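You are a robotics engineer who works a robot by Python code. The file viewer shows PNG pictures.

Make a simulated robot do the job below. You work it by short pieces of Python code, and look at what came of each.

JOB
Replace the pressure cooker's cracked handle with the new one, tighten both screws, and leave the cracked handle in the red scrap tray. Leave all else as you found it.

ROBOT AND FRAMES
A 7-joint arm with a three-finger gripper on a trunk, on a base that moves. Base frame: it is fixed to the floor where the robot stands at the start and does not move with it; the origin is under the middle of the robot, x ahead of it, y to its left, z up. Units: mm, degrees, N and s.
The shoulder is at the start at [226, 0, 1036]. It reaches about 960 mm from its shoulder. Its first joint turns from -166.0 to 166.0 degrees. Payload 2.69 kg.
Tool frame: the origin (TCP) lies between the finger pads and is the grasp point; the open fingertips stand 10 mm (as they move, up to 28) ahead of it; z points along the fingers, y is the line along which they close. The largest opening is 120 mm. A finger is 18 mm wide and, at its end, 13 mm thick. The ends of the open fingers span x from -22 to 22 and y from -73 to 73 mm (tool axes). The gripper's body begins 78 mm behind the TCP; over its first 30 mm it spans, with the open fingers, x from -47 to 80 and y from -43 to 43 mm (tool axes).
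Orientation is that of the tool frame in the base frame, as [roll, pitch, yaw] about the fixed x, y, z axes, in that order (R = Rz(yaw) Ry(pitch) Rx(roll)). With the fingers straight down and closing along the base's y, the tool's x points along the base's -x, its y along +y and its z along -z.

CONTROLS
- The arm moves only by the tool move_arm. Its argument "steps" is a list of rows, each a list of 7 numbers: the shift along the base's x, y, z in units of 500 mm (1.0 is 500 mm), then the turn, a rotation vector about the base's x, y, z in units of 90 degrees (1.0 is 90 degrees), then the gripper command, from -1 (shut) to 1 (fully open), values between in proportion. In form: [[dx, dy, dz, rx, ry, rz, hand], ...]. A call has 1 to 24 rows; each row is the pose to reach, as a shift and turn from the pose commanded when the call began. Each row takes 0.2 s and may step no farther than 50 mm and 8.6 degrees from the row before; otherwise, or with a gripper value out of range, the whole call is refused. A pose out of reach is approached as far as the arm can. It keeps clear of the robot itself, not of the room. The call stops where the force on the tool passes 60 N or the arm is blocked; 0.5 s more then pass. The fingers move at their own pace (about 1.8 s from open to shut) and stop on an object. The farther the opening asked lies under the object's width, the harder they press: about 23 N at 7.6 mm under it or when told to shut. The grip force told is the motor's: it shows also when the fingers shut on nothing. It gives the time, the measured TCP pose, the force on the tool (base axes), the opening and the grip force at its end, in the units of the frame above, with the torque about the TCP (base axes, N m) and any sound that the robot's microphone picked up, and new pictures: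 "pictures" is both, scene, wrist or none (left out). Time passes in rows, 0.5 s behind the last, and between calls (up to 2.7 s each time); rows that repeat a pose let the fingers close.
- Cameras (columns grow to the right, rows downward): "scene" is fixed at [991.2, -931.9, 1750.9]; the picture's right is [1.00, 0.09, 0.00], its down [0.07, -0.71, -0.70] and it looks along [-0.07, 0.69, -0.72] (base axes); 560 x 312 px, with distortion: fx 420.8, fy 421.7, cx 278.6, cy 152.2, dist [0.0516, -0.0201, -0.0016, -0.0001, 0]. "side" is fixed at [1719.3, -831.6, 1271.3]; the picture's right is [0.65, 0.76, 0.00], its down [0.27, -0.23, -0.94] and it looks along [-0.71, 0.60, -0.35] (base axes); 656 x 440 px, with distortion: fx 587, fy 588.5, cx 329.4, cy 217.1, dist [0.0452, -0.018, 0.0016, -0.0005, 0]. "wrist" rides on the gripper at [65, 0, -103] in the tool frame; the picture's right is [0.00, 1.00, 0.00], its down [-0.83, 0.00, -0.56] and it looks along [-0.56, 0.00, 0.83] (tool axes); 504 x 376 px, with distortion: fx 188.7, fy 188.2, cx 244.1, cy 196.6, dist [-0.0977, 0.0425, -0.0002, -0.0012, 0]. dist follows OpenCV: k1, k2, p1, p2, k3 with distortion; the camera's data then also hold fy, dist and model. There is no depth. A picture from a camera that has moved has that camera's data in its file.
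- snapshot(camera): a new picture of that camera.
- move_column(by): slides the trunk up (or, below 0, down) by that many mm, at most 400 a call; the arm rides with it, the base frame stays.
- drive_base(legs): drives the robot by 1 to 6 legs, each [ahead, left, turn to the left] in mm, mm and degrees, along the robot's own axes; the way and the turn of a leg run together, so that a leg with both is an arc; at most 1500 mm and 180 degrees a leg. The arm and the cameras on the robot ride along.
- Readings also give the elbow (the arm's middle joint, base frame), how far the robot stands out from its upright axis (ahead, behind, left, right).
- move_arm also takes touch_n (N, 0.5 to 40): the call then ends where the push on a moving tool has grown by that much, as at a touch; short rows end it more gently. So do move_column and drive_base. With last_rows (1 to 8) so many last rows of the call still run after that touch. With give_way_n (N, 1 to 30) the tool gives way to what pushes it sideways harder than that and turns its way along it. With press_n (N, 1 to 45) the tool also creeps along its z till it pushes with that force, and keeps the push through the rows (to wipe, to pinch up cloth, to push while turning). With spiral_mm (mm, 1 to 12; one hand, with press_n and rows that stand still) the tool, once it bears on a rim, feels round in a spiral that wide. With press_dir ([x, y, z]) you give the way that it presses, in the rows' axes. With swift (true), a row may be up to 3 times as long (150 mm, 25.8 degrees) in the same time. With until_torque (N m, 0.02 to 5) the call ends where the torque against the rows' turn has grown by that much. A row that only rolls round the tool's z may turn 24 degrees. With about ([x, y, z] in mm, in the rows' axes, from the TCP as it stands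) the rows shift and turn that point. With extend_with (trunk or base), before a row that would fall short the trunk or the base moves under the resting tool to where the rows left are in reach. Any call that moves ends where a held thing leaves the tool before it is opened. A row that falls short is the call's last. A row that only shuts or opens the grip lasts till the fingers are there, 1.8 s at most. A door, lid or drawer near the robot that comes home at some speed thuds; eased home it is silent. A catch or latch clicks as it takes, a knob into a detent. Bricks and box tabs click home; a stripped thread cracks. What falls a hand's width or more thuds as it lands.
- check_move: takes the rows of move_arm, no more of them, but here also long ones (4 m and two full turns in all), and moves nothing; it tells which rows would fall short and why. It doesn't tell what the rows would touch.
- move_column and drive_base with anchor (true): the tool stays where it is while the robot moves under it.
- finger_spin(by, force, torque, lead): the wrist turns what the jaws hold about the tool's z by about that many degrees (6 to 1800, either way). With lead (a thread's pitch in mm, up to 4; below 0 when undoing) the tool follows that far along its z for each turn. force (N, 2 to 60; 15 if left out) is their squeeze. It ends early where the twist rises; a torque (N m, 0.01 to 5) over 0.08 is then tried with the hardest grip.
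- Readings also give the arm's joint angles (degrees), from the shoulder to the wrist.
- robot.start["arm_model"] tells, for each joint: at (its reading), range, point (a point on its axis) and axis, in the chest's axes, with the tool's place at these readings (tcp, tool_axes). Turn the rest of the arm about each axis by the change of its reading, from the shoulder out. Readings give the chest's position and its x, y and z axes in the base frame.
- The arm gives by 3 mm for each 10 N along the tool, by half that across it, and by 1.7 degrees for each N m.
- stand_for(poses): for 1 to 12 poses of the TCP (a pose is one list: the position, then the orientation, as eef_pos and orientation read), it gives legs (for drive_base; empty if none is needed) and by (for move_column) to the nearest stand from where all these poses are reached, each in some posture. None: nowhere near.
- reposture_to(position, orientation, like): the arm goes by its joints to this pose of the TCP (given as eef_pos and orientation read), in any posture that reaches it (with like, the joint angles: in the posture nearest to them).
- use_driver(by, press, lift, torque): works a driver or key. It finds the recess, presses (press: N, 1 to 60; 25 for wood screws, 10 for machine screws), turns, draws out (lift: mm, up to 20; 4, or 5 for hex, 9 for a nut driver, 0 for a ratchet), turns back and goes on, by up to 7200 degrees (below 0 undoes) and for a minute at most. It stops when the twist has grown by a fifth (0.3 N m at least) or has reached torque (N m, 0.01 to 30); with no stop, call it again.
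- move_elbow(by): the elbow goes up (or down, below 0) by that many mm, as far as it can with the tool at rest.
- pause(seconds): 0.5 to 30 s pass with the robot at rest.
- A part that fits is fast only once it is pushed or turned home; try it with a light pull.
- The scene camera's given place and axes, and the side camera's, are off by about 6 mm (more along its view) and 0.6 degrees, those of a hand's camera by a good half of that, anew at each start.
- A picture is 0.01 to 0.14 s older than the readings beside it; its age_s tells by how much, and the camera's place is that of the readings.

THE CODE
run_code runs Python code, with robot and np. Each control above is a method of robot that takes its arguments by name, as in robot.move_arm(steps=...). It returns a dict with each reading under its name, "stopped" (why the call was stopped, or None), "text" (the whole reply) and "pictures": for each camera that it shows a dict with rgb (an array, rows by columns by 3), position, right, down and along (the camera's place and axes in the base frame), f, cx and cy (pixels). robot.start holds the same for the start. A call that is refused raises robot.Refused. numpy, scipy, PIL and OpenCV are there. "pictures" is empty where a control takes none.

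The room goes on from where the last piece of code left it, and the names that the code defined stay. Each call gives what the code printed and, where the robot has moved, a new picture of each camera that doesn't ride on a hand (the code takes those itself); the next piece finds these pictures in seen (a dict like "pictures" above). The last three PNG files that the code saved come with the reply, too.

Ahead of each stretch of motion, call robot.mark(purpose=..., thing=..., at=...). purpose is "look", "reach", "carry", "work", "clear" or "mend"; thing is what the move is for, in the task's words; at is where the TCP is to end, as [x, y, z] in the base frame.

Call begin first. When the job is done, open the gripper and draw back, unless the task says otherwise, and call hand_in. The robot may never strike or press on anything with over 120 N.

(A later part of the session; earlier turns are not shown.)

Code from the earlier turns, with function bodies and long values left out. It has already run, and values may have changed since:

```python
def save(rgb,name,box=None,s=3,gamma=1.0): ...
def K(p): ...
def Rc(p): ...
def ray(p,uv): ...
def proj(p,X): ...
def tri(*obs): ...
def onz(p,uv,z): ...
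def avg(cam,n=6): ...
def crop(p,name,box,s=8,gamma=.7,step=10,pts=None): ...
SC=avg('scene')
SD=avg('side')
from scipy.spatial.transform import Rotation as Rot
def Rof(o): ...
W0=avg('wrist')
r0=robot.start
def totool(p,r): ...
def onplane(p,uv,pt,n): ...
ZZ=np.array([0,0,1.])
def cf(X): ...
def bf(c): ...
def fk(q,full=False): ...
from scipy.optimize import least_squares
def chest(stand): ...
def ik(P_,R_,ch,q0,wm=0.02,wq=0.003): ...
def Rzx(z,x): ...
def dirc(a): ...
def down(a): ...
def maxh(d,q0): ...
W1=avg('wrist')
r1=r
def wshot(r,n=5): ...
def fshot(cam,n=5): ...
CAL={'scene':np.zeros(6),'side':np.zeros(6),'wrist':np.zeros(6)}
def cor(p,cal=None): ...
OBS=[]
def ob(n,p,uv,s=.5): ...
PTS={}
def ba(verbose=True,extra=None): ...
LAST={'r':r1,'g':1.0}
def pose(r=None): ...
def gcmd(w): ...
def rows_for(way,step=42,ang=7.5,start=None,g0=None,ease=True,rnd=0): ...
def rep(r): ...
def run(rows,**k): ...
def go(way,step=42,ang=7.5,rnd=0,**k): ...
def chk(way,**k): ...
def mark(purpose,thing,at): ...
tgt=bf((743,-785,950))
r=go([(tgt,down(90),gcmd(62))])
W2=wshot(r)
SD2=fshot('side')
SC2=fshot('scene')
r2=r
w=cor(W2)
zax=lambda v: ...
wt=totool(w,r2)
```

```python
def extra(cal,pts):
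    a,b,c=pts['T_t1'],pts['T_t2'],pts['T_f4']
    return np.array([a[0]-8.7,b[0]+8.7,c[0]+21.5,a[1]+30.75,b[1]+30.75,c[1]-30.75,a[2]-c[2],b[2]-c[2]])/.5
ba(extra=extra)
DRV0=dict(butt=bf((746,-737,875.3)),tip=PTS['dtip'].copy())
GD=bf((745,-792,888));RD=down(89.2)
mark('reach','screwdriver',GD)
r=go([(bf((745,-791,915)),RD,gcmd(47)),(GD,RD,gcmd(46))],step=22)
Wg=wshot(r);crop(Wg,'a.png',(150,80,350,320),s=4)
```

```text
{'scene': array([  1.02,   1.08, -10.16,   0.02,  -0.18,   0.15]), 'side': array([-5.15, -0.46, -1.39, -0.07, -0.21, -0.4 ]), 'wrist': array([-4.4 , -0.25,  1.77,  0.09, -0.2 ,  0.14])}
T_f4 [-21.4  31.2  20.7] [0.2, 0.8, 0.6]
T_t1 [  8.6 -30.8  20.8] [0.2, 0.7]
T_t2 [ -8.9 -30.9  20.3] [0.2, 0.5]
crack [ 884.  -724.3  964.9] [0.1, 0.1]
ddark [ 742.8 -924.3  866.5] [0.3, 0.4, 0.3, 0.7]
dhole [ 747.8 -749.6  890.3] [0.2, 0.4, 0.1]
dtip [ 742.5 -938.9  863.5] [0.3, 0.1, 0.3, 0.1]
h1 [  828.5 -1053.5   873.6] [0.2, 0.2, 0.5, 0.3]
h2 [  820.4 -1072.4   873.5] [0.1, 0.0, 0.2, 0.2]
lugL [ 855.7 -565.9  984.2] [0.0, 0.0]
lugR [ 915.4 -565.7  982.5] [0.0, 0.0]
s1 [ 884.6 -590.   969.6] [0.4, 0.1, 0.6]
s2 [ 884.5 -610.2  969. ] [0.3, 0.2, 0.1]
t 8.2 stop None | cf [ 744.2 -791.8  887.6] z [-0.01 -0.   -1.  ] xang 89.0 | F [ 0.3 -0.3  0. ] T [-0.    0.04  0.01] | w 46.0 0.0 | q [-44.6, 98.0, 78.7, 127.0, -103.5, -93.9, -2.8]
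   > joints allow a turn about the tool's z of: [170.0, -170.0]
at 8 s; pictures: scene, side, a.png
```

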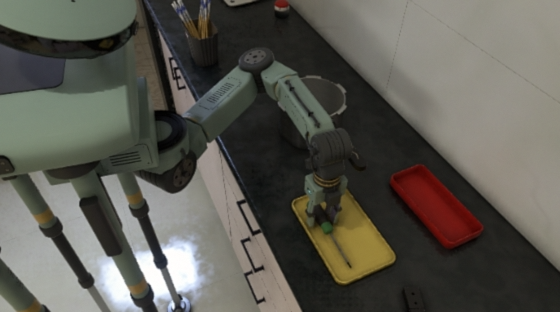

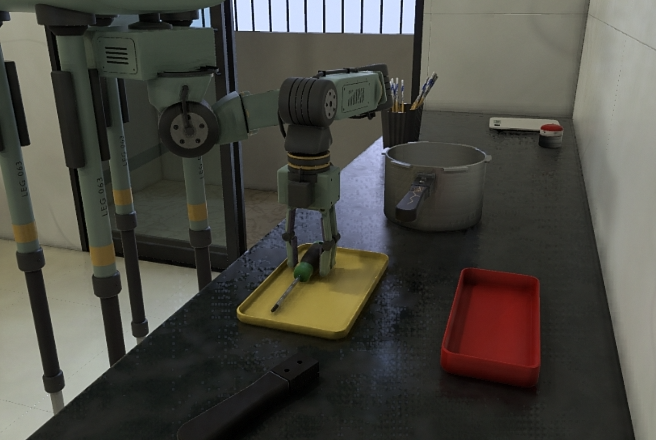

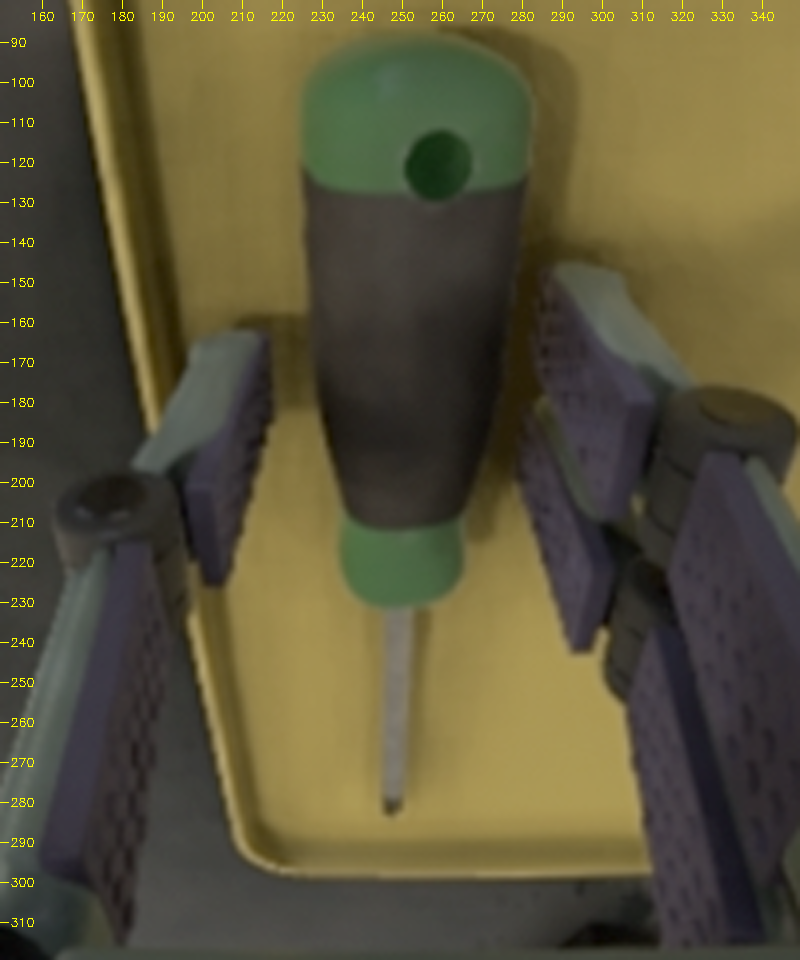

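```python
ob('dhole',Wg,(259,120.8));ob('dtip',Wg,(247.4,283.3));ba(extra=extra)
def hold(g,n=1,**k): return run([[0,0,0,0,0,0,g]]*n,**k)
r=hold(gcmd(25),2)
Wg2=wshot(r);crop(Wg2,'a.png',(150,80,350,320),s=4)
p,R=pose()
tipT=R.T@(PTS['dtip']-p);print('tip in tool',tipT)
RH=Rzx(dirc(-10),ZZ)
# driver upright: tilt so that the shaft (not the hand) is plumb
GT=np.array([0,0,15.]);d=tipT-GT;ang0=np.degrees(np.arctan2(-d[0],d[2]));print('angle to tool z',ang0,np.linalg.norm(d))
RH=down(-10)@Rot.from_rotvec([0,np.radians(ang0),0]).as_matrix();print(cf(RH@d),cf(RH[:,2]))
Gw=bf((905,-880,854+np.linalg.norm(d)+12));PH=Gw-RH@GT
way=[(p+[0,0,45],None,None),(bf((790,-830,1000)),Rot.from_rotvec(.35*Rot.from_matrix(RH@R.T).as_rotvec()).as_matrix()@R,None),(PH+[0,0,10],RH,None),(PH,RH,None)]
rows=rows_for(way);print(len(rows))
for w in rows:
    pp=p+np.array(w[:3])*500;RR=Rot.from_rotvec(np.array(w[3:6])*np.pi/2).as_matrix()@R
    print(cf(pp).round(0),cf(pp+RR@tipT).round(0),cf(pp-235*RR[:,2]).round(0))
chk(way)
```

```text
{'scene': array([  0.9 ,   1.08, -10.98,   0.07,  -0.16,   0.12]), 'side': array([-4.2 , -0.15, -3.31, -0.01, -0.16, -0.63]), 'wrist': array([-3.69, -0.48,  1.44, -0.03,  0.  ,  0.2 ])}
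T_f4 [-21.5  31.5  21.9] [0.4, 0.9, 0.4]
T_t1 [  8.7 -30.9  22. ] [0.2, 0.8]
T_t2 [ -9.  -30.9  21.5] [0.3, 0.5]
crack [ 884.4 -723.7  962.7] [0.1, 0.0]
ddark [ 742.4 -924.5  865.1] [0.3, 0.4, 0.4, 0.8]
dhole [ 747.2 -748.9  888. ] [0.3, 0.2, 1.2, 0.6]
dtip [ 741.8 -939.2  862.1] [0.3, 0.2, 0.3, 0.3, 0.6]
h1 [  828.3 -1054.    872.1] [0.1, 0.2, 0.6, 0.3]
h2 [  820.2 -1073.    872. ] [0.0, 0.0, 0.1, 0.1]
lugL [ 856.1 -564.8  981.8] [0.0, 0.0]
lugR [ 916.1 -564.5  979.9] [0.0, 0.0]
s1 [ 885.1 -589.   967.1] [0.3, 0.1, 0.6]
s2 [ 885.  -609.3  966.6] [0.3, 0.2, 0.1]
t 9.4 stop None | cf [ 744.2 -791.8  887.8] z [-0.01 -0.   -1.  ] xang 89.0 | F [-0.5 -0.1 -1. ] T [-0.03  0.01  0.02] | w 33.0 22.7 | q [-44.6, 98.1, 78.7, 127.0, -103.5, -93.9, -2.8]
   > mean force: [0.01, -0.14, 0.05]
   > joints allow a turn about the tool's z of: [170.0, -170.0]
tip in tool [-147.37    0.28   26.19]
angle to tool z 85.65971683987438 147.79668483336263
[  -0.05   -0.28 -147.8 ] [ 0.98 -0.17 -0.08]
19
[ 744. -792.  911.] [ 742. -939.  885.] [ 745. -791. 1146.]
[ 748. -795.  938.] [ 741. -941.  908.] [ 741. -801. 1173.]
[ 756. -801.  950.] [ 740. -945.  909.] [ 729. -821. 1182.]
[ 764. -808.  961.] [ 739. -947.  910.] [ 717. -839. 1189.]
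[ 771. -814.  973.] [ 740. -947.  911.] [ 705. -855. 1194.]
[ 779. -821.  984.] [ 743. -947.  912.] [ 692. -869. 1197.]
[ 787. -828.  996.] [ 747. -945.  913.] [ 680. -881. 1198.]
[ 796. -833. 1001.] [ 753. -942.  908.] [ 669. -889. 1191.]
[ 805. -837. 1004.] [ 761. -936.  900.] [ 659. -894. 1179.]
[ 814. -841. 1006.] [ 771. -930.  893.] [ 651. -896. 1166.]
[ 824. -846. 1008.] [ 783. -924.  887.] [ 644. -896. 1152.]
[ 833. -850. 1011.] [ 796. -917.  882.] [ 639. -894. 1137.]
[ 842. -855. 1013.] [ 810. -910.  878.] [ 636. -889. 1121.]
[ 851. -859. 1015.] [ 826. -903.  875.] [ 635. -882. 1105.]
[ 861. -863. 1018.] [ 843. -897.  873.] [ 637. -874. 1089.]
[ 870. -868. 1020.] [ 861. -891.  872.] [ 641. -864. 1074.]
[ 879. -872. 1022.] [ 881. -886.  873.] [ 648. -852. 1059.]
[ 888. -876. 1024.] [ 901. -881.  875.] [ 657. -839. 1045.]
[ 890. -877. 1015.] [ 905. -880.  866.] [ 660. -837. 1033.]
every row is in reach
at 9 s; pictures: scene, side, a.png
```

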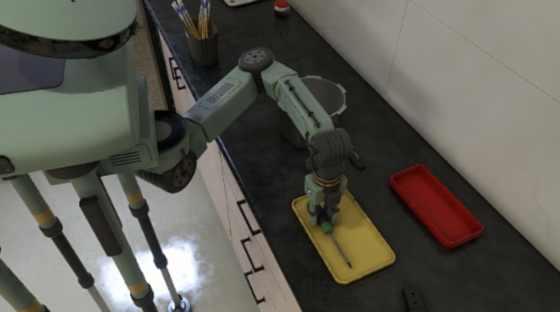

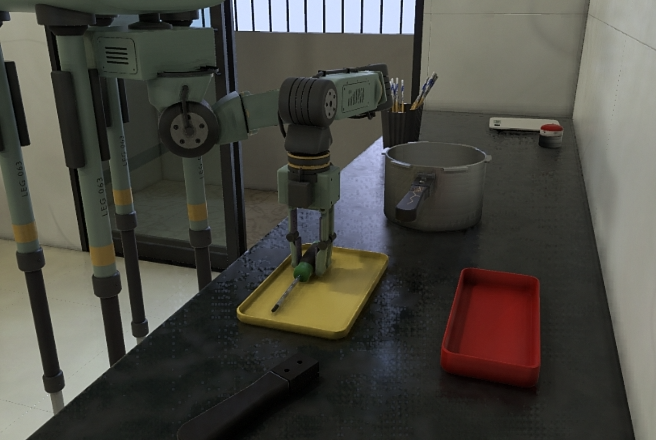

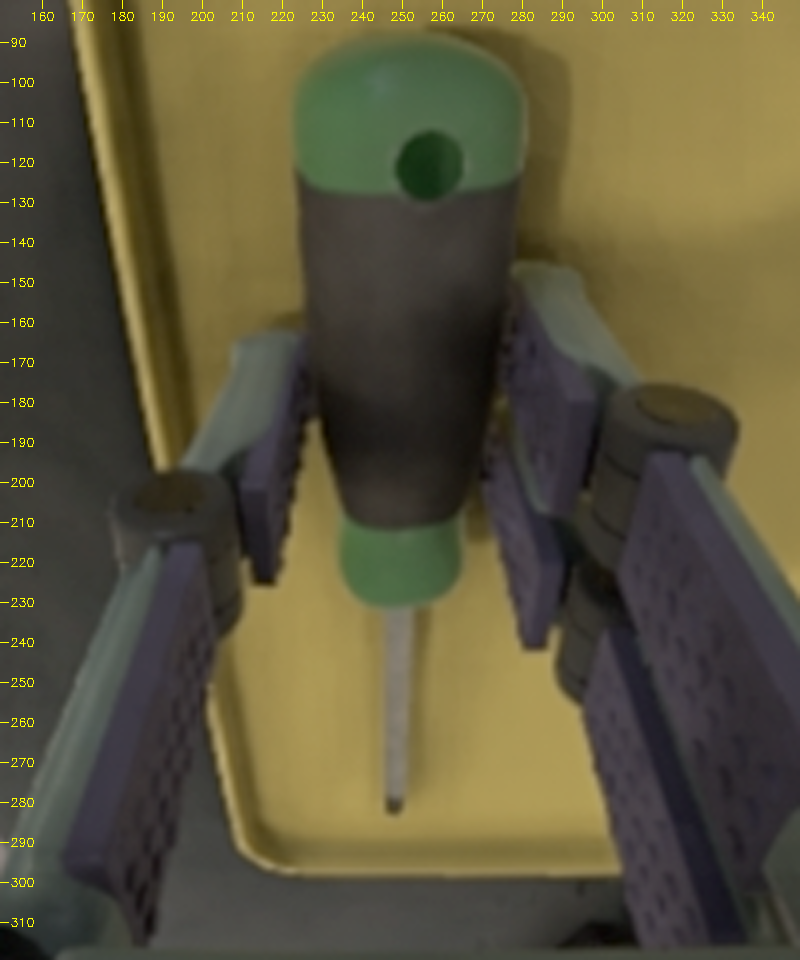

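```python
mark('carry','screwdriver',PH)
way=[(p+[0,0,45],None,None),(bf((790,-830,1008)),Rot.from_rotvec(.35*Rot.from_matrix(RH@R.T).as_rotvec()).as_matrix()@R,None),(PH+[0,0,26],RH,None),(PH,RH,None)]
r=go(way)
W3=wshot(r);SD3=fshot('side');SC3=fshot('scene')
save(W3['rgb'],'a.png',s=2.5,gamma=.7);crop(SD3,'b.png',(230,120,460,340),s=5)
```

```text
t 13.9 stop None | cf [ 890.4 -878.6 1015.4] z [ 0.98 -0.18 -0.07] xang -10.1 | F [-0.6 -0.4 -0.5] T [ 0.03 -0.02 -0.04] | w 33.0 22.0 | q [-33.0, 107.7, 96.8, 136.6, -15.1, -99.4, 71.6]
   > joints allow a turn about the tool's z of: [110.0, -330.0]
at 14 s; pictures: scene, side, a.png, b.png
```

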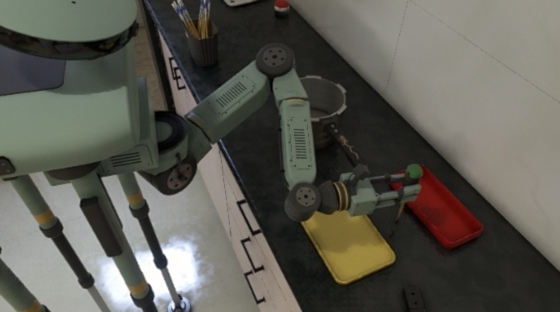

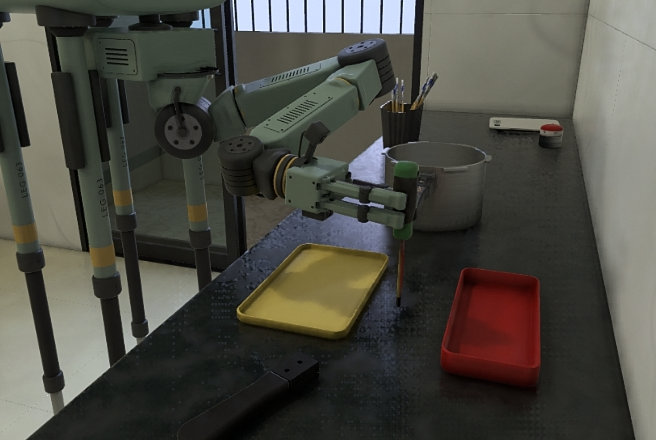

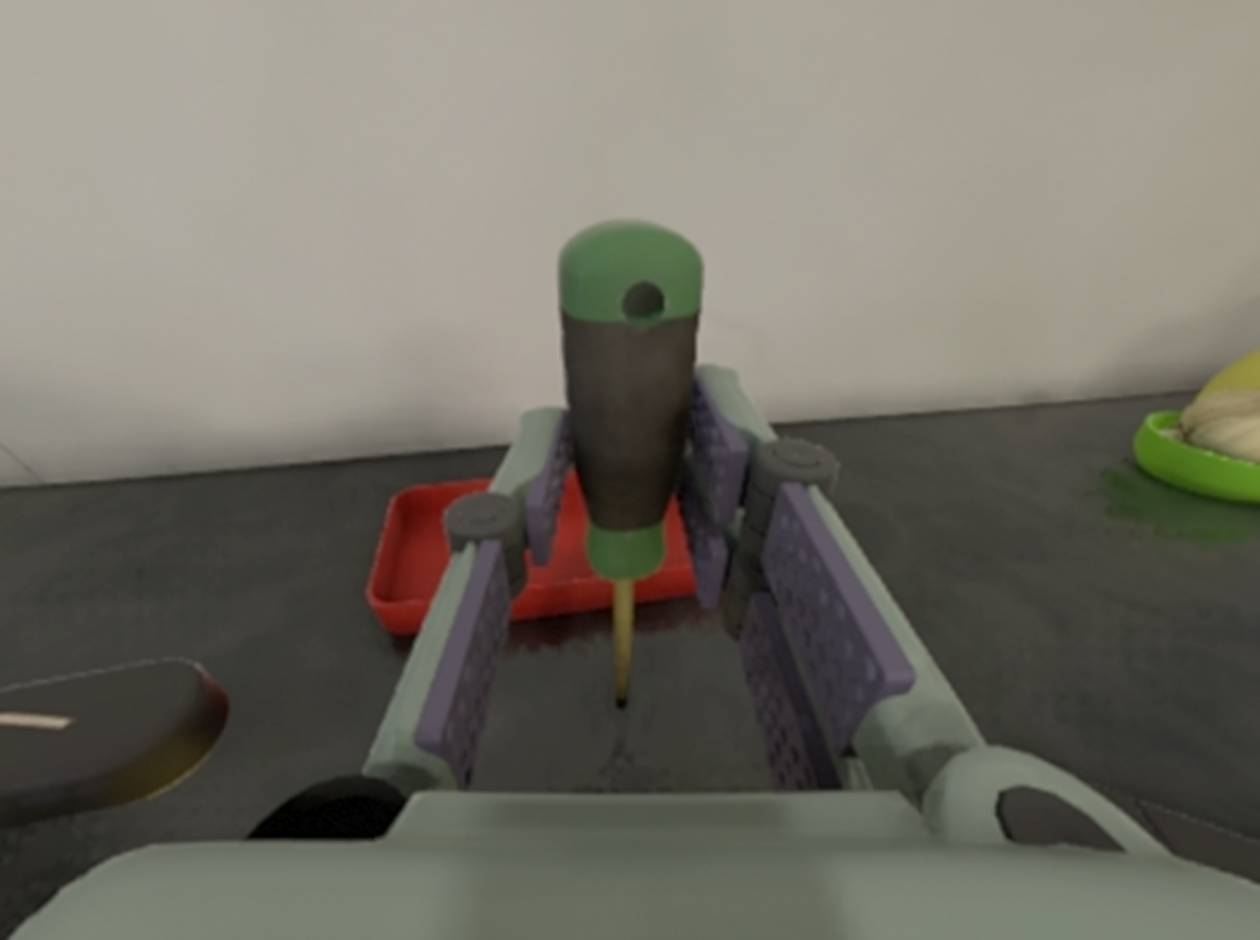

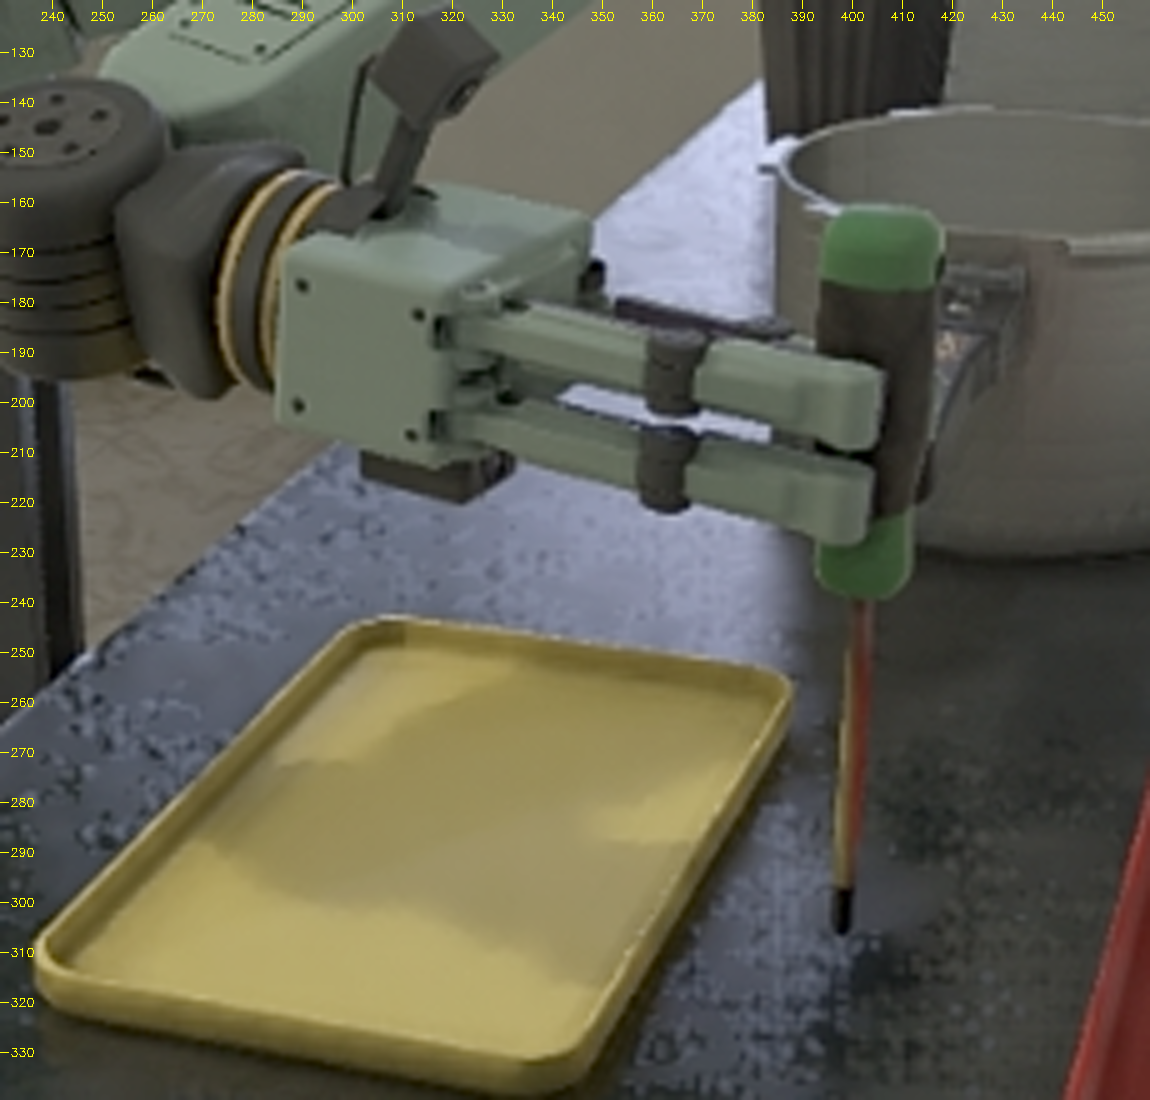

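```python
def rel(dv,step=10,g=None,**k):
    g=LAST['g'] if g is None else g
    dv=np.array(dv,float);n=max(1,int(np.ceil(np.linalg.norm(dv)/step)))
    return run([list(dv*(i+1)/n/500)+[0,0,0,g] for i in range(n)],**k)
print('tip tool',W3['Rt'].T@(tri((cor(W3),(248.2,283)),(cor(SD3),(397.8,306.3)))[0]-W3['tcp']))
p,R=pose()
mark('work','screwdriver',p+R@GT+[0,0,4])
r=rel([0,0,-20],step=4,touch_n=2.5)
p,R=pose();print('tip z',cf(p+R@tipT))
r=hold(gcmd(29),2)
ax=-R[:,1]
def turnrows(ax,deg,n,dv=(0,0,0),g=None):
    g=LAST['g'] if g is None else g
    return [list(np.array(dv)*(i+1)/n/500)+list(ax*deg*(i+1)/n/90)+[g] for i in range(n)]
r=run(turnrows(ax,30,6),about=[float(x) for x in R@GT],press_n=5,press_dir=[0,0,-1])
W4=wshot(r);SD4=fshot('side')
save(W4['rgb'],'a.png',s=2,gamma=.7);crop(SD4,'b.png',(260,100,460,340),s=5)
```

```text
tip tool [-146.06    2.78   27.76]
t 15.6 stop stopped in row 5: the force on the tool changed by as much as was asked; the commanded pose now lies on the row's line, as far along as the tool got | cf [ 890.  -877.2  998. ] z [ 0.98 -0.18 -0.07] xang -9.9 | F [0.7 0.2 1.1] T [ 0.01 -0.02  0.01] | w 33.0 22.8 | q [-32.2, 106.5, 99.6, 136.5, -12.7, -100.0, 70.4]
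   > joints allow a turn about the tool's z of: [110.0, -330.0]
   > stopped in row 5: the force on the tool changed by as much as was asked; the commanded pose now lies on the row's line, as far along as the tool got
tip z [ 905.02 -880.26  849.11]
t 16.2 stop None | cf [ 890.1 -877.3  998. ] z [ 0.98 -0.18 -0.08] xang -10.1 | F [ 0.8  0.4 -0.3] T [ 0.04  0.   -0.02] | w 33.0 10.1 | q [-32.2, 106.5, 99.6, 136.5, -12.8, -100.0, 70.4]
   > mean force: [0.24, 0.03, 0.27]
   > joints allow a turn about the tool's z of: [110.0, -330.0]
t 17.9 stop None | cf [ 892.8 -877.9 1006.3] z [ 0.82 -0.15 -0.55] xang -9.9 | F [ 0.7  0.5 10.4] T [ 0.   -0.27 -0.03] | w 32.9 9.3 | q [-35.9, 105.2, 79.1, 127.4, -52.3, -91.7, 87.6]
   > joints allow a turn about the tool's z of: [90.0, -290.0]
at 18 s; pictures: scene, side, a.png, b.png
```

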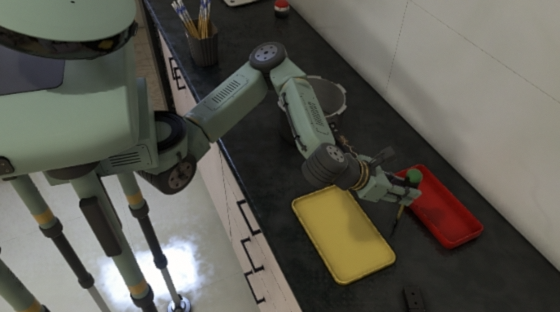

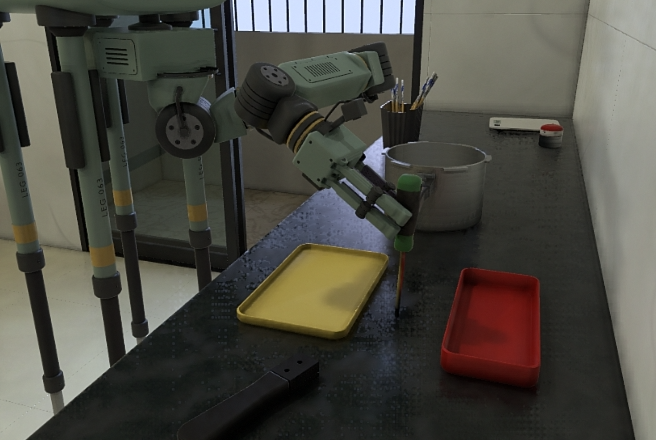

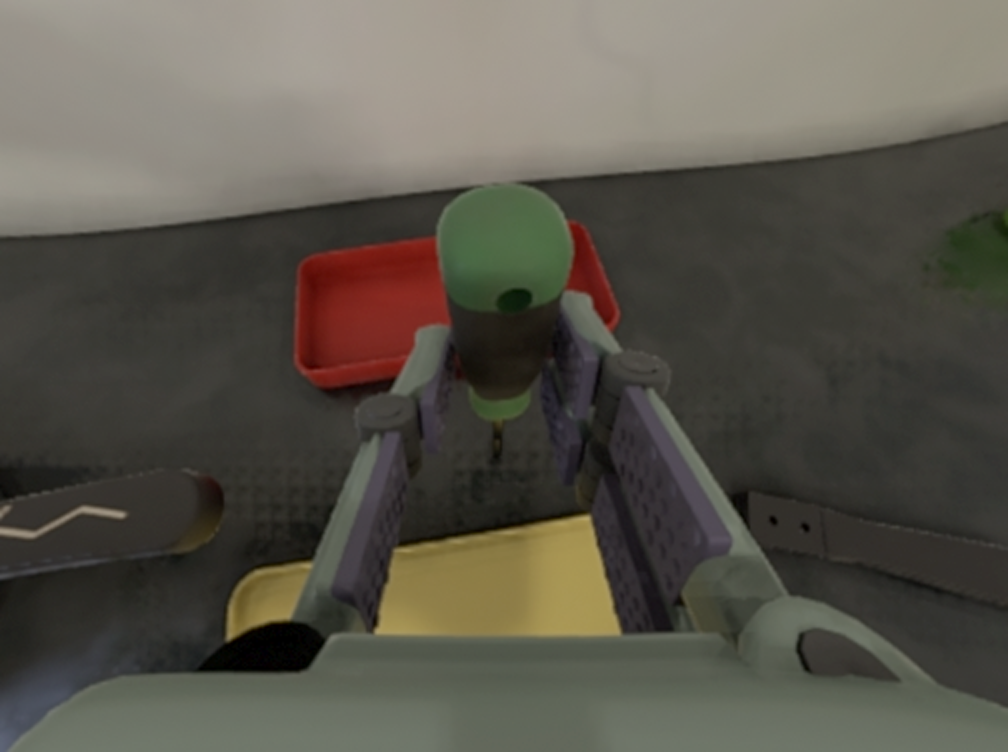

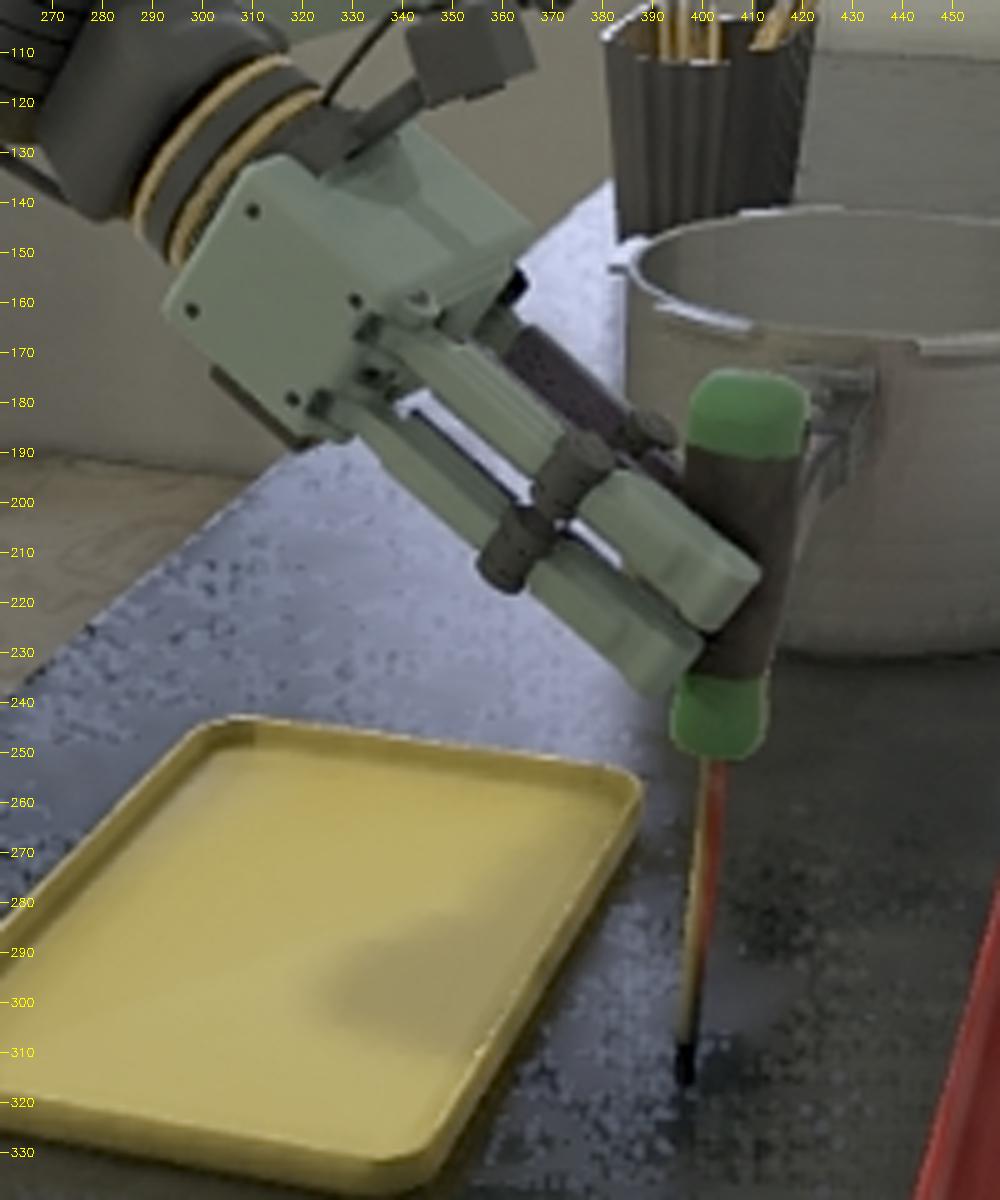

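```python
def axis_tool(sd,r,uvs,y=0.):
    p,R=pose(r);c=cor(sd)
    P_=np.array([R.T@(onplane(c,uv,p+R[:,1]*y,R[:,1])-p) for uv in uvs])
    d=P_[-1]-P_[0];a=np.degrees(np.arctan2(-d[0],d[2]));zc=P_[0][2]-P_[0][0]*d[2]/d[0] if abs(d[0])>1 else np.nan
    print(P_.round(1).tolist(),'angle',round(a,1),'crosses x=0 at z',round(zc,1),'len',np.linalg.norm(d).round(1));return P_
rr3={'eef_pos':W3['tcp'],'orientation':Rot.from_matrix(W3['Rt']).as_euler('xyz',degrees=True)}
axis_tool(SD3,rr3,[(405.7,170),(397.8,306.3)])
axis_tool(SD4,r,[(409.2,183),(396.5,316.5)])
p,R=pose();print(cf(tri((cor(W4),(248.3,229)),(cor(SD4),(396.5,316.5)))[0]))
```

```text
[[50.2, -0.0, 18.1], [-146.6, -0.0, 28.3]] angle 87.0 crosses x=0 at z 20.7 len 197.0
[[47.6, -0.0, -2.3], [-122.1, -0.0, 97.6]] angle 59.5 crosses x=0 at z 25.7 len 197.0
[ 904.97 -884.32  851.6 ]
at 18 s; pictures: none, as the robot has not moved
```

```python
r4=r
for s_,w_ in((SD3,W3),(SC3,W3),(SD4,W4)): s_['tcp'],s_['Rt']=w_['tcp'],w_['Rt']
def blob(p,uv,rad=2.5,sign=-1,it=3):
    g=p['rgb'].astype(float).mean(2);u,v=uv
    for _ in range(it):
        x0,y0=int(round(u)),int(round(v));n=int(rad+3)
        ys,xs=np.mgrid[y0-n:y0+n+1,x0-n:x0+n+1];a=g[y0-n:y0+n+1,x0-n:x0+n+1];d=np.hypot(xs-u,ys-v)
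        bg=np.median(a[(d>rad)&(d<rad+1.5)]);w=np.clip(sign*(a-bg),0,None)*(d<=rad);w=np.clip(w-.2*w.max(),0,None)
        u,v=(w*xs).sum()/w.sum(),(w*ys).sum()/w.sum()
    return (round(u,2),round(v,2))
for s_,pts in[(SD3,[(290,176.8),(313.3,182.5),(289.3,200.7),(312,206.7)]),(SD4,[(310,141.8),(330.6,159.6),(298,161.7),(318.2,179.5)]),(SD2,[(341,132),(341,155.5),(333.2,137),(333,161.2)])]:
    for n,uv in zip('ABCD',pts): ob('T_'+n,s_,uv,.3)
PTS.update(T_A=np.array([17,45,-125.]),T_B=np.array([17,45,-88.]),T_C=np.array([-17,45,-125.]),T_D=np.array([-17,45,-88.]))
print(blob(W4,(386.2,259.8),3),blob(W4,(402.3,263.3),3))
ob('h1',W4,blob(W4,(386.2,259.8),3),.3);ob('h2',W4,blob(W4,(402.3,263.3),3),.3)
ob('crack',W4,(62.7,257.3),.8);ob('crack',W3,(28.5,288.5),.8)
ob('tip4',W4,(248.3,229),.7);ob('tip4',SD4,(396.5,316.5))
OBS[:]=[o if o[0]!='dhole' else (o[0],o[1],o[2],1.5) for o in OBS]
def extra(cal,pts):
    a,b,c=pts['T_t1'],pts['T_t2'],pts['T_f4'];A,B,C_,D=[pts['T_'+k] for k in'ABCD']
    return np.r_[np.array([a[0]-8.7,b[0]+8.7,c[0]+21.5,a[1]+30.75,b[1]+30.75,c[1]-30.75,a[2]-c[2],b[2]-c[2]])/.6,
      np.array([A[0]+C_[0],B[0]+D[0],A[0]-B[0],A[1]-B[1],A[1]-C_[1],A[1]-D[1],A[2]-C_[2],B[2]-D[2]])/.2]
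ba(extra=extra)
axis_tool(SD3,rr3,[(405.7,170),(397.8,306.3)])
axis_tool(SD4,r4,[(409.2,183),(396.5,316.5)])
crop(SD4,'a.png',(430,255,555,400),s=8);crop(W4,'b.png',(135,95,325,210),s=7)
```

```text
(np.float64(386.23), np.float64(259.84)) (np.float64(402.32), np.float64(263.2))
{'scene': array([ 0.82,  1.21, -9.37,  0.17, -0.19,  0.01]), 'side': array([-5.45,  9.06,  1.13, -0.4 , -0.2 , -0.55]), 'wrist': array([-4.05, -2.49,  4.73,  0.03, -0.05,  0.01])}
T_A [  17.2   42.9 -128.5] [0.1, 0.3, 0.4]
T_B [ 17.2  43.  -92.4] [0.3, 0.3, 0.3]
T_C [ -17.1   42.9 -128.5] [0.2, 0.3, 0.3]
T_D [-17.2  42.8 -92.4] [0.0, 0.1, 0.4]
T_f4 [-21.6  31.2  25.2] [0.2, 0.8, 0.5]
T_t1 [  8.7 -30.9  25.2] [0.3, 1.0]
T_t2 [ -8.9 -31.1  24.6] [0.1, 0.6]
crack [ 883.5 -725.5  961.1] [0.1, 0.5, 2.0, 1.0]
ddark [ 742.4 -924.8  862. ] [0.4, 0.4, 0.2, 0.5]
dhole [ 747.  -749.   885.5] [0.3, 0.4, 1.3, 0.8]
dtip [ 741.6 -939.2  858.9] [0.2, 0.2, 0.6, 0.2, 0.9]
h1 [  828.1 -1054.6   868.8] [0.2, 0.2, 0.4, 0.4, 0.0]
h2 [  820.1 -1073.9   869. ] [0.1, 0.2, 0.4, 0.4, 0.2]
lugL [ 855.5 -567.1  980.5] [0.1, 0.0]
lugR [ 915.3 -567.1  978.6] [0.1, 0.0]
s1 [ 884.4 -591.7  965.8] [0.2, 0.1, 0.4]
s2 [ 884.4 -611.7  965.1] [0.3, 0.2, 0.3]
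tip4 [ 905.9 -885.   849.7] [0.0, 0.0]
[[45.5, 0.0, 17.2], [-149.9, 0.0, 27.5]] angle 87.0 crosses x=0 at z 19.6 len 195.7
[[43.2, 0.0, -0.9], [-125.3, -0.0, 98.5]] angle 59.5 crosses x=0 at z 24.6 len 195.6
at 18 s; pictures: a.png, b.png
```

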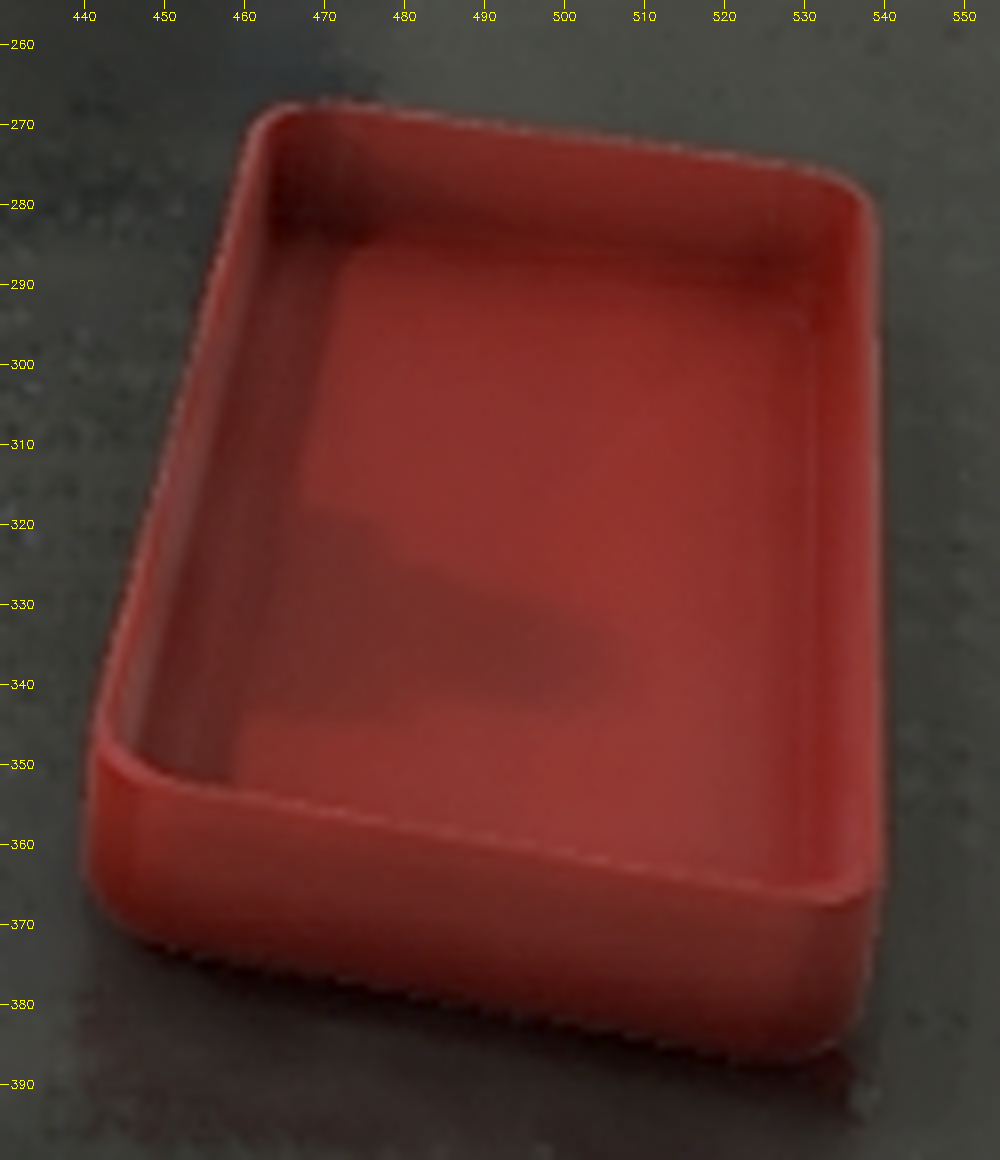

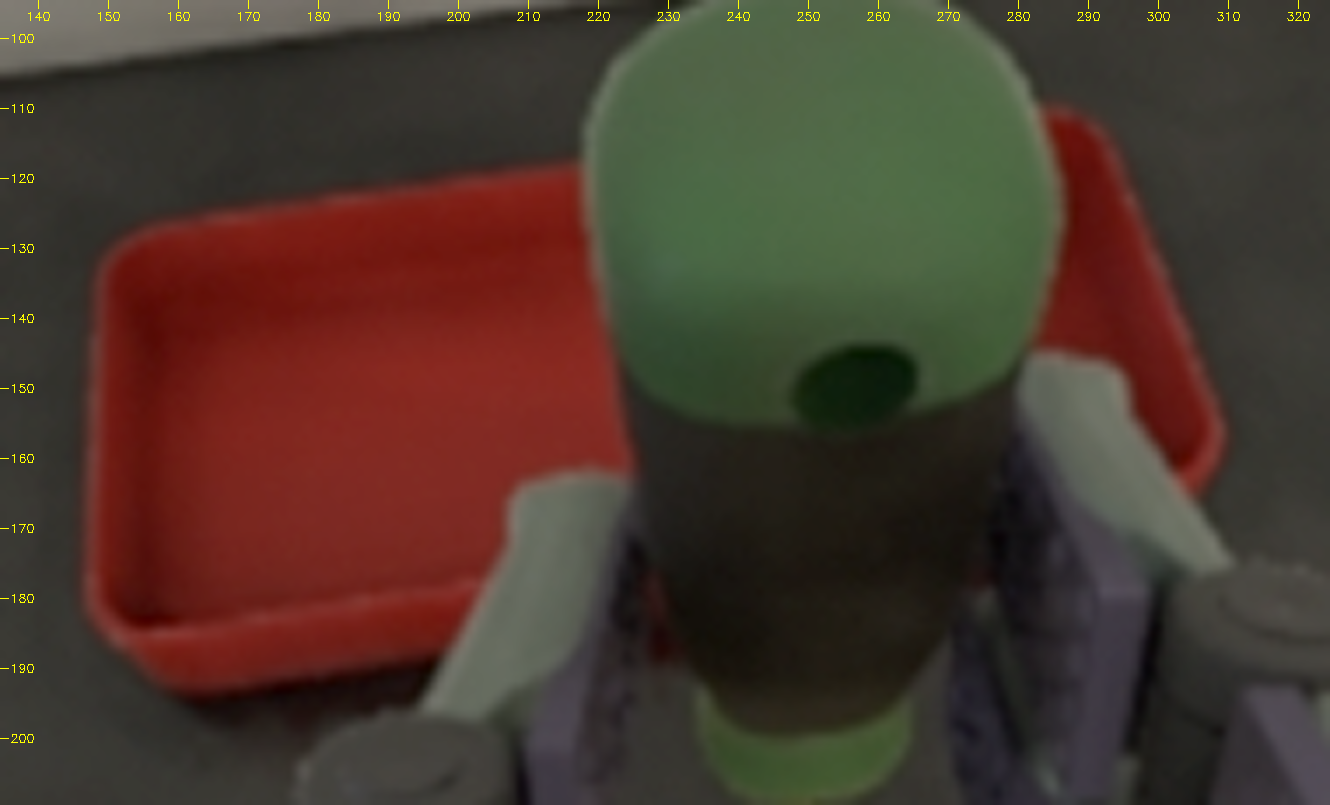

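```python
for z in(878,882,886):
    print(z)
    for n,sd,w in[('near',[(460,275),(443.3,340)],[(160,185),(200,178.5)]),('far',[(538.5,288),(539,355)],[(160,127),(215,118)]),('left',[(480,268.3),(525,274.3)],[(149,140),(147.5,175)]),('right',[(460,354),(520,365.5)],[(295,120),(307.5,152)])]:
        print('  ',n,[cf(onz(cor(SD4),uv,z))[:2].round(1).tolist() for uv in sd],[cf(onz(cor(W4),uv,z))[:2].round(1).tolist() for uv in w])
print('bottom',[cf(onz(cor(SD4),uv,850)).round(1).tolist() for uv in[(460,375),(520,386.5)]],[cf(onz(cor(W4),uv,850)).round(1).tolist() for uv in[(170,193),(198,189)]])
print('yellow',[cf(onz(cor(W2),uv,864)).round(1).tolist() for uv in[(194.5,90),(213,250),(240,263),(300,263),(230,57),(350,59),(372,110),(352,165)]])
print('edge',[cf(onz(cor(W1),uv,850)).round(1).tolist() for uv in[(60,138.5),(150,122),(264,100),(400,75)]])
```

```text
878
   near [[978.6, -785.0], [981.5, -970.7]] [[982.6, -771.1], [983.1, -828.4]]
   far [[1088.3, -792.7], [1089.6, -967.5]] [[1091.9, -770.0], [1094.7, -862.2]]
   left [[1004.4, -752.1], [1069.2, -752.7]] [[1067.6, -752.5], [1002.4, -752.6]]
   right [[1004.0, -994.3], [1069.8, -995.8]] [[1069.0, -995.0], [1002.1, -995.3]]
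882
   near [[979.3, -793.4], [982.2, -977.1]] [[980.4, -772.7], [980.9, -829.1]]
   far [[1087.8, -801.0], [1089.2, -974.0]] [[1087.7, -771.5], [1090.5, -862.3]]
   left [[1004.9, -760.9], [1069.0, -761.4]] [[1063.9, -754.5], [999.9, -754.5]]
   right [[1004.5, -1000.5], [1069.6, -1002.1]] [[1065.2, -992.9], [999.4, -993.2]]
886
   near [[980.1, -801.9], [982.9, -983.6]] [[978.1, -774.3], [978.5, -829.7]]
   far [[1087.4, -809.4], [1088.8, -980.5]] [[1083.6, -773.2], [1086.4, -862.4]]
   left [[1005.4, -769.7], [1068.8, -770.1]] [[1060.2, -756.4], [997.3, -756.4]]
   right [[1005.0, -1006.8], [1069.5, -1008.3]] [[1061.5, -990.7], [996.9, -991.0]]
bottom [[1005.8, -994.2, 850.0], [1072.3, -994.4, 850.0]] [[981.7, -775.5, 850.0], [981.0, -819.4, 850.0]]
yellow [[697.8, -732.1, 864.0], [696.0, -935.7, 864.0], [734.7, -965.6, 864.0], [828.0, -966.7, 864.0], [729.3, -708.3, 864.0], [826.5, -708.2, 864.0], [858.8, -746.1, 864.0], [856.6, -801.5, 864.0]]
edge [[593.0, -1327.4, 850.0], [597.4, -1149.7, 850.0], [598.3, -953.3, 850.0], [595.7, -740.8, 850.0]]
at 18 s; pictures: none, as the robot has not moved
```

```python
CH=(np.array(r['chest position']),np.array(r['chest axes']).T)
def hand(az,e,top=True):
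    z=dirc(az)*np.cos(np.radians(e))-ZZ*np.sin(np.radians(e));return Rzx(z,(1 if top else -1)*(ZZ*np.cos(np.radians(e))+dirc(az)*np.sin(np.radians(e))))
qn=np.array(r['joint angles'])
for n,p_,R_ in[('red 8',(949,-970,899),hand(8,7)),('red 0',(949,-970,899),hand(0,7)),('red -10',(949,-950,899),hand(-10,7)),('edge',(566,-1010,869),hand(0,4)),('edge-30',(566,-1010,869),hand(-30,4)),('lay',(985,-965,915),hand(0,66,False))]:
    q,e,m=ik(bf(p_),R_,CH,qn if n!='lay' else np.r_[qn[:6],-90]);pts=fk(q,True)[2];print(n,q.round(0),round(e,1),round(m,1),'elbow',cf(CH[0]+CH[1]@pts[3]).round(0))
```

```text
red 8 [   0.  106.  120.  102.  -30. -105.   54.] 0.0 10.1 elbow [ 761. -695. 1114.]
red 0 [  -8.  100.  114.  108.  -17. -102.   62.] 0.0 12.9 elbow [ 777. -648. 1081.]
red -10 [-18.  99. 112. 116.  -8. -93.  65.] 0.0 21.7 elbow [ 780. -585. 1075.]
edge [  62.  121.  145.  116.  -87. -115.   10.] 0.0 0.0 elbow [ 503. -918. 1190.]
edge-30 [  55.  123.  145.  137.  -56. -115.    9.] 0.0 0.0 elbow [ 539. -900. 1201.]
lay [-13.  99.  85.  79. -74. -91. -76.] 0.0 24.5 elbow [ 778. -623. 1087.]
at 18 s; pictures: none, as the robot has not moved
```

```python
p,R=pose(r4)
dT=np.array([-np.sin(np.radians(59.5)),0,np.cos(np.radians(59.5))]);tipT=np.array([-125.3,0,98.5]);buttT=tipT-202*dT
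PSI=2;INC=6.9
RL=hand(PSI,INC+59.5,False);print(cf(RL@dT))
rimpt=bf((982,-975,878+16.5))
PL=rimpt-RL@(buttT+42*dT);print(cf(PL),'tip',cf(PL+RL@tipT))
rv=Rot.from_matrix(RL@R.T).as_rotvec();print(np.degrees(np.linalg.norm(rv)))
def Ri(t): return Rot.from_rotvec(rv*t).as_matrix()@R
way=[(p+[0,0,28],Ri(.03),gcmd(25)),(bf((925,-905,1035)),Ri(.35),None),(bf((965,-950,985)),Ri(.8),None),(PL+[0,0,15],RL,None)]
def show(way,pts,**k):
    p,R=pose();rows=rows_for(way,**k);print(len(rows),'rows')
    for w in rows:
        pp=p+np.array(w[:3])*500;RR=Rot.from_rotvec(np.array(w[3:6])*np.pi/2).as_matrix()@R
        print(cf(pp).round(0),*[cf(pp+RR@np.array(t)).round(0) for t in pts])
show(way,[tipT,(100,0,-110)],ang=8.3);chk(way,ang=8.3)
```

```text
[ 0.99  0.03 -0.12]
[ 986.58 -974.84  915.38] tip [1140.74 -969.46  875.28]
170.7219464610435
22 rows
[ 893. -878. 1029.] [ 906. -874.  870.] [ 857. -875. 1173.]
[ 897. -881. 1034.] [ 912. -865.  877.] [ 860. -888. 1178.]
[ 902. -885. 1034.] [ 920. -857.  879.] [ 863. -901. 1177.]
[ 907. -890. 1035.] [ 930. -849.  882.] [ 864. -914. 1175.]
[ 911. -894. 1035.] [ 941. -842.  887.] [ 865. -925. 1172.]
[ 916. -898. 1035.] [ 953. -836.  892.] [ 865. -937. 1169.]
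[ 921. -902. 1035.] [ 966. -832.  899.] [ 864. -947. 1165.]
[ 926. -906. 1034.] [ 979. -829.  905.] [ 863. -956. 1159.]
[ 930. -911. 1029.] [ 993. -829.  907.] [ 861. -965. 1148.]
[ 934. -915. 1024.] [1007. -831.  910.] [ 858. -973. 1138.]
[ 938. -920. 1018.] [1022. -834.  913.] [ 855. -979. 1126.]
[ 943. -925. 1013.] [1036. -839.  916.] [ 852. -984. 1115.]
[ 947. -930. 1008.] [1050. -846.  920.] [ 849. -987. 1104.]
[ 951. -934. 1002.] [1064. -855.  922.] [ 847. -990. 1093.]
[ 955. -939.  997.] [1077. -865.  925.] [ 845. -991. 1082.]
[ 960. -944.  992.] [1089. -878.  927.] [ 843. -991. 1071.]
[ 964. -949.  986.] [1101. -891.  928.] [ 842. -989. 1061.]
[ 969. -954.  975.] [1112. -907.  923.] [ 842. -988. 1046.]
[ 974. -960.  962.] [1122. -924.  915.] [ 844. -986. 1029.]
[ 979. -966.  949.] [1131. -942.  906.] [ 846. -984. 1013.]
[ 984. -972.  936.] [1138. -961.  895.] [ 849. -981.  998.]
[ 987. -975.  930.] [1141. -969.  890.] [ 851. -980.  991.]
would fall short: row 10, 11, 12, 13, 14, 15, 16, 17, 18, 19, 20, 21, 22 (row 10: joint 2, 7 at its end (1 is at the shoulder); short by 6.0 mm and 5.0 degrees; another posture of the arm reaches the last pose; with extend_with the robot looks for a place from which the rows are in reach)
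at 18 s; pictures: scene, side
```

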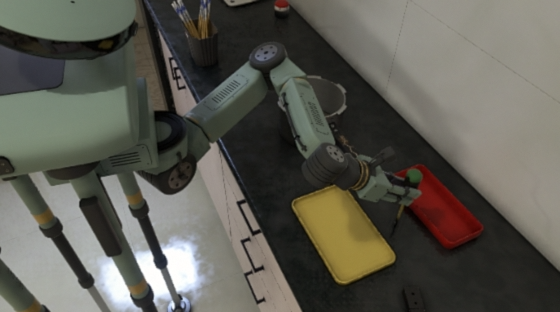

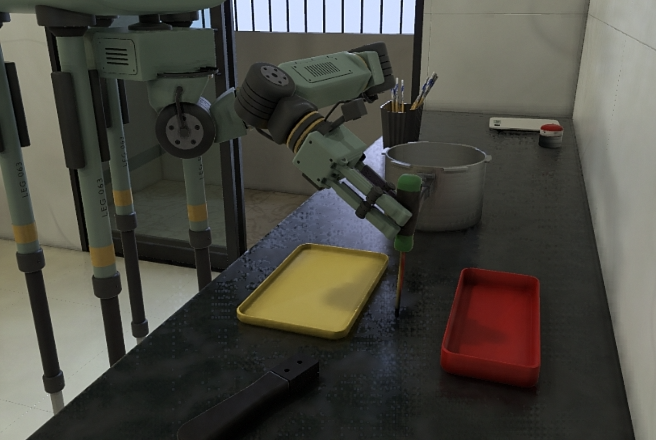

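```python
def rows_for(way,step=42,ang=7.5,start=None,g0=None,ease=True,rnd=0):
    p0,R0=start or pose();g0=LAST['g'] if g0 is None else g0
    W=[(p0,R0,g0)]
    for p,R,g in way: W.append((np.array(p,float),W[-1][1] if R is None else R,W[-1][2] if g is None else g))
    D=[]
    for (pa,Ra,ga),(pb,Rb,gb) in zip(W[:-1],W[1:]):
        rv=Rot.from_matrix(Rb@Ra.T).as_rotvec();L=max(np.linalg.norm(pb-pa)/step,np.degrees(np.linalg.norm(rv))/ang,1e-3)
        n=max(1,int(L*40))
        for i in range(1,n+1):
            t=i/n;D.append((L/n,pa+(pb-pa)*t,Rot.from_rotvec(rv*t).as_matrix()@Ra,gb))
    S=np.r_[0,np.cumsum([d[0] for d in D])];L=S[-1]
    PP=np.array([p0]+[d[1] for d in D]);RV=[np.zeros(3)]
    for d in D:
        v=Rot.from_matrix(d[2]@R0.T).as_rotvec();a=np.linalg.norm(v)
        if a>2:
            v2=v*(a-2*np.pi)/a
            if np.linalg.norm(v2-RV[-1])<np.linalg.norm(v-RV[-1]): v=v2
        RV.append(v)
    RV=np.array(RV);G=np.array([g0]+[d[3] for d in D])
    n=int(np.ceil(L+(1.0 if ease and L>1 else 0)));w=np.ones(max(n,1))
    if ease and n>=3: w[0]=.55;w[-1]=.45
    s=np.cumsum(w)/w.sum()*L
    Pn=np.array([np.interp(s,S,PP[:,k]) for k in range(3)]).T
    if rnd and len(s)>2:
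        Q=np.vstack([p0,Pn]);Pn[:-1]=.25*Q[:-2]+.5*Q[1:-1]+.25*Q[2:]
    return [list((Pn[i]-p0)/500)+[float(np.interp(s[i],S,RV[:,k])/(np.pi/2)) for k in range(3)]+[float(np.clip(G[min(len(G)-1,np.searchsorted(S,s[i]-1e-9))],-1,1))] for i in range(len(s))]
a=np.linalg.norm(rv);rv=rv*(a-2*np.pi)/a
way=[(p+[0,0,20],Ri(.035),gcmd(25)),(bf((900,-885,1040)),Ri(.15),None),(bf((925,-905,1030)),Ri(.45),None),(bf((965,-950,980)),Ri(.8),None),(PL+[0,0,12],RL,None)]
show(way,[tipT,(100,0,-110)],ang=8.35);chk(way,ang=8.35)
```

```text
24 rows
[ 893. -878. 1020.] [ 905. -888.  861.] [ 857. -865. 1164.]
[ 895. -880. 1030.] [ 908. -904.  873.] [ 858. -858. 1173.]
[ 898. -883. 1035.] [ 913. -919.  881.] [ 859. -852. 1176.]
[ 900. -885. 1040.] [ 919. -934.  889.] [ 859. -846. 1177.]
[ 904. -888. 1038.] [ 928. -948.  893.] [ 859. -841. 1172.]
[ 908. -891. 1037.] [ 937. -962.  897.] [ 858. -837. 1166.]
[ 911. -894. 1036.] [ 948. -973.  902.] [ 856. -834. 1160.]
[ 915. -897. 1034.] [ 960. -984.  908.] [ 854. -832. 1153.]
[ 918. -900. 1033.] [ 973. -992.  915.] [ 851. -831. 1146.]
[ 922. -903. 1031.] [ 986. -999.  922.] [ 848. -832. 1139.]
[ 926. -906. 1029.] [ 1000. -1005.   928.] [ 844. -834. 1130.]
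[ 931. -912. 1023.] [ 1015. -1011.   930.] [ 842. -840. 1118.]
[ 936. -917. 1016.] [ 1030. -1015.   933.] [ 840. -847. 1106.]
[ 941. -923. 1010.] [ 1045. -1017.   934.] [ 838. -856. 1094.]
[ 946. -928. 1004.] [ 1060. -1017.   936.] [ 836. -865. 1082.]
[ 951. -934.  998.] [ 1073. -1016.   937.] [ 835. -876. 1071.]
[ 956. -940.  991.] [ 1087. -1013.   937.] [ 835. -888. 1061.]
[ 961. -945.  985.] [ 1099. -1008.   936.] [ 835. -901. 1051.]
[ 966. -951.  978.] [ 1110. -1003.   933.] [ 836. -915. 1041.]
[ 970. -956.  967.] [1119. -996.  925.] [ 838. -929. 1028.]
[ 975. -962.  955.] [1127. -989.  916.] [ 840. -943. 1015.]
[ 980. -967.  944.] [1134. -981.  905.] [ 844. -958. 1004.]
[ 984. -972.  933.] [1139. -973.  893.] [ 849. -973.  993.]
[ 987. -975.  927.] [1141. -969.  887.] [ 851. -980.  988.]
every row is in reach
at 18 s; pictures: scene, side
```

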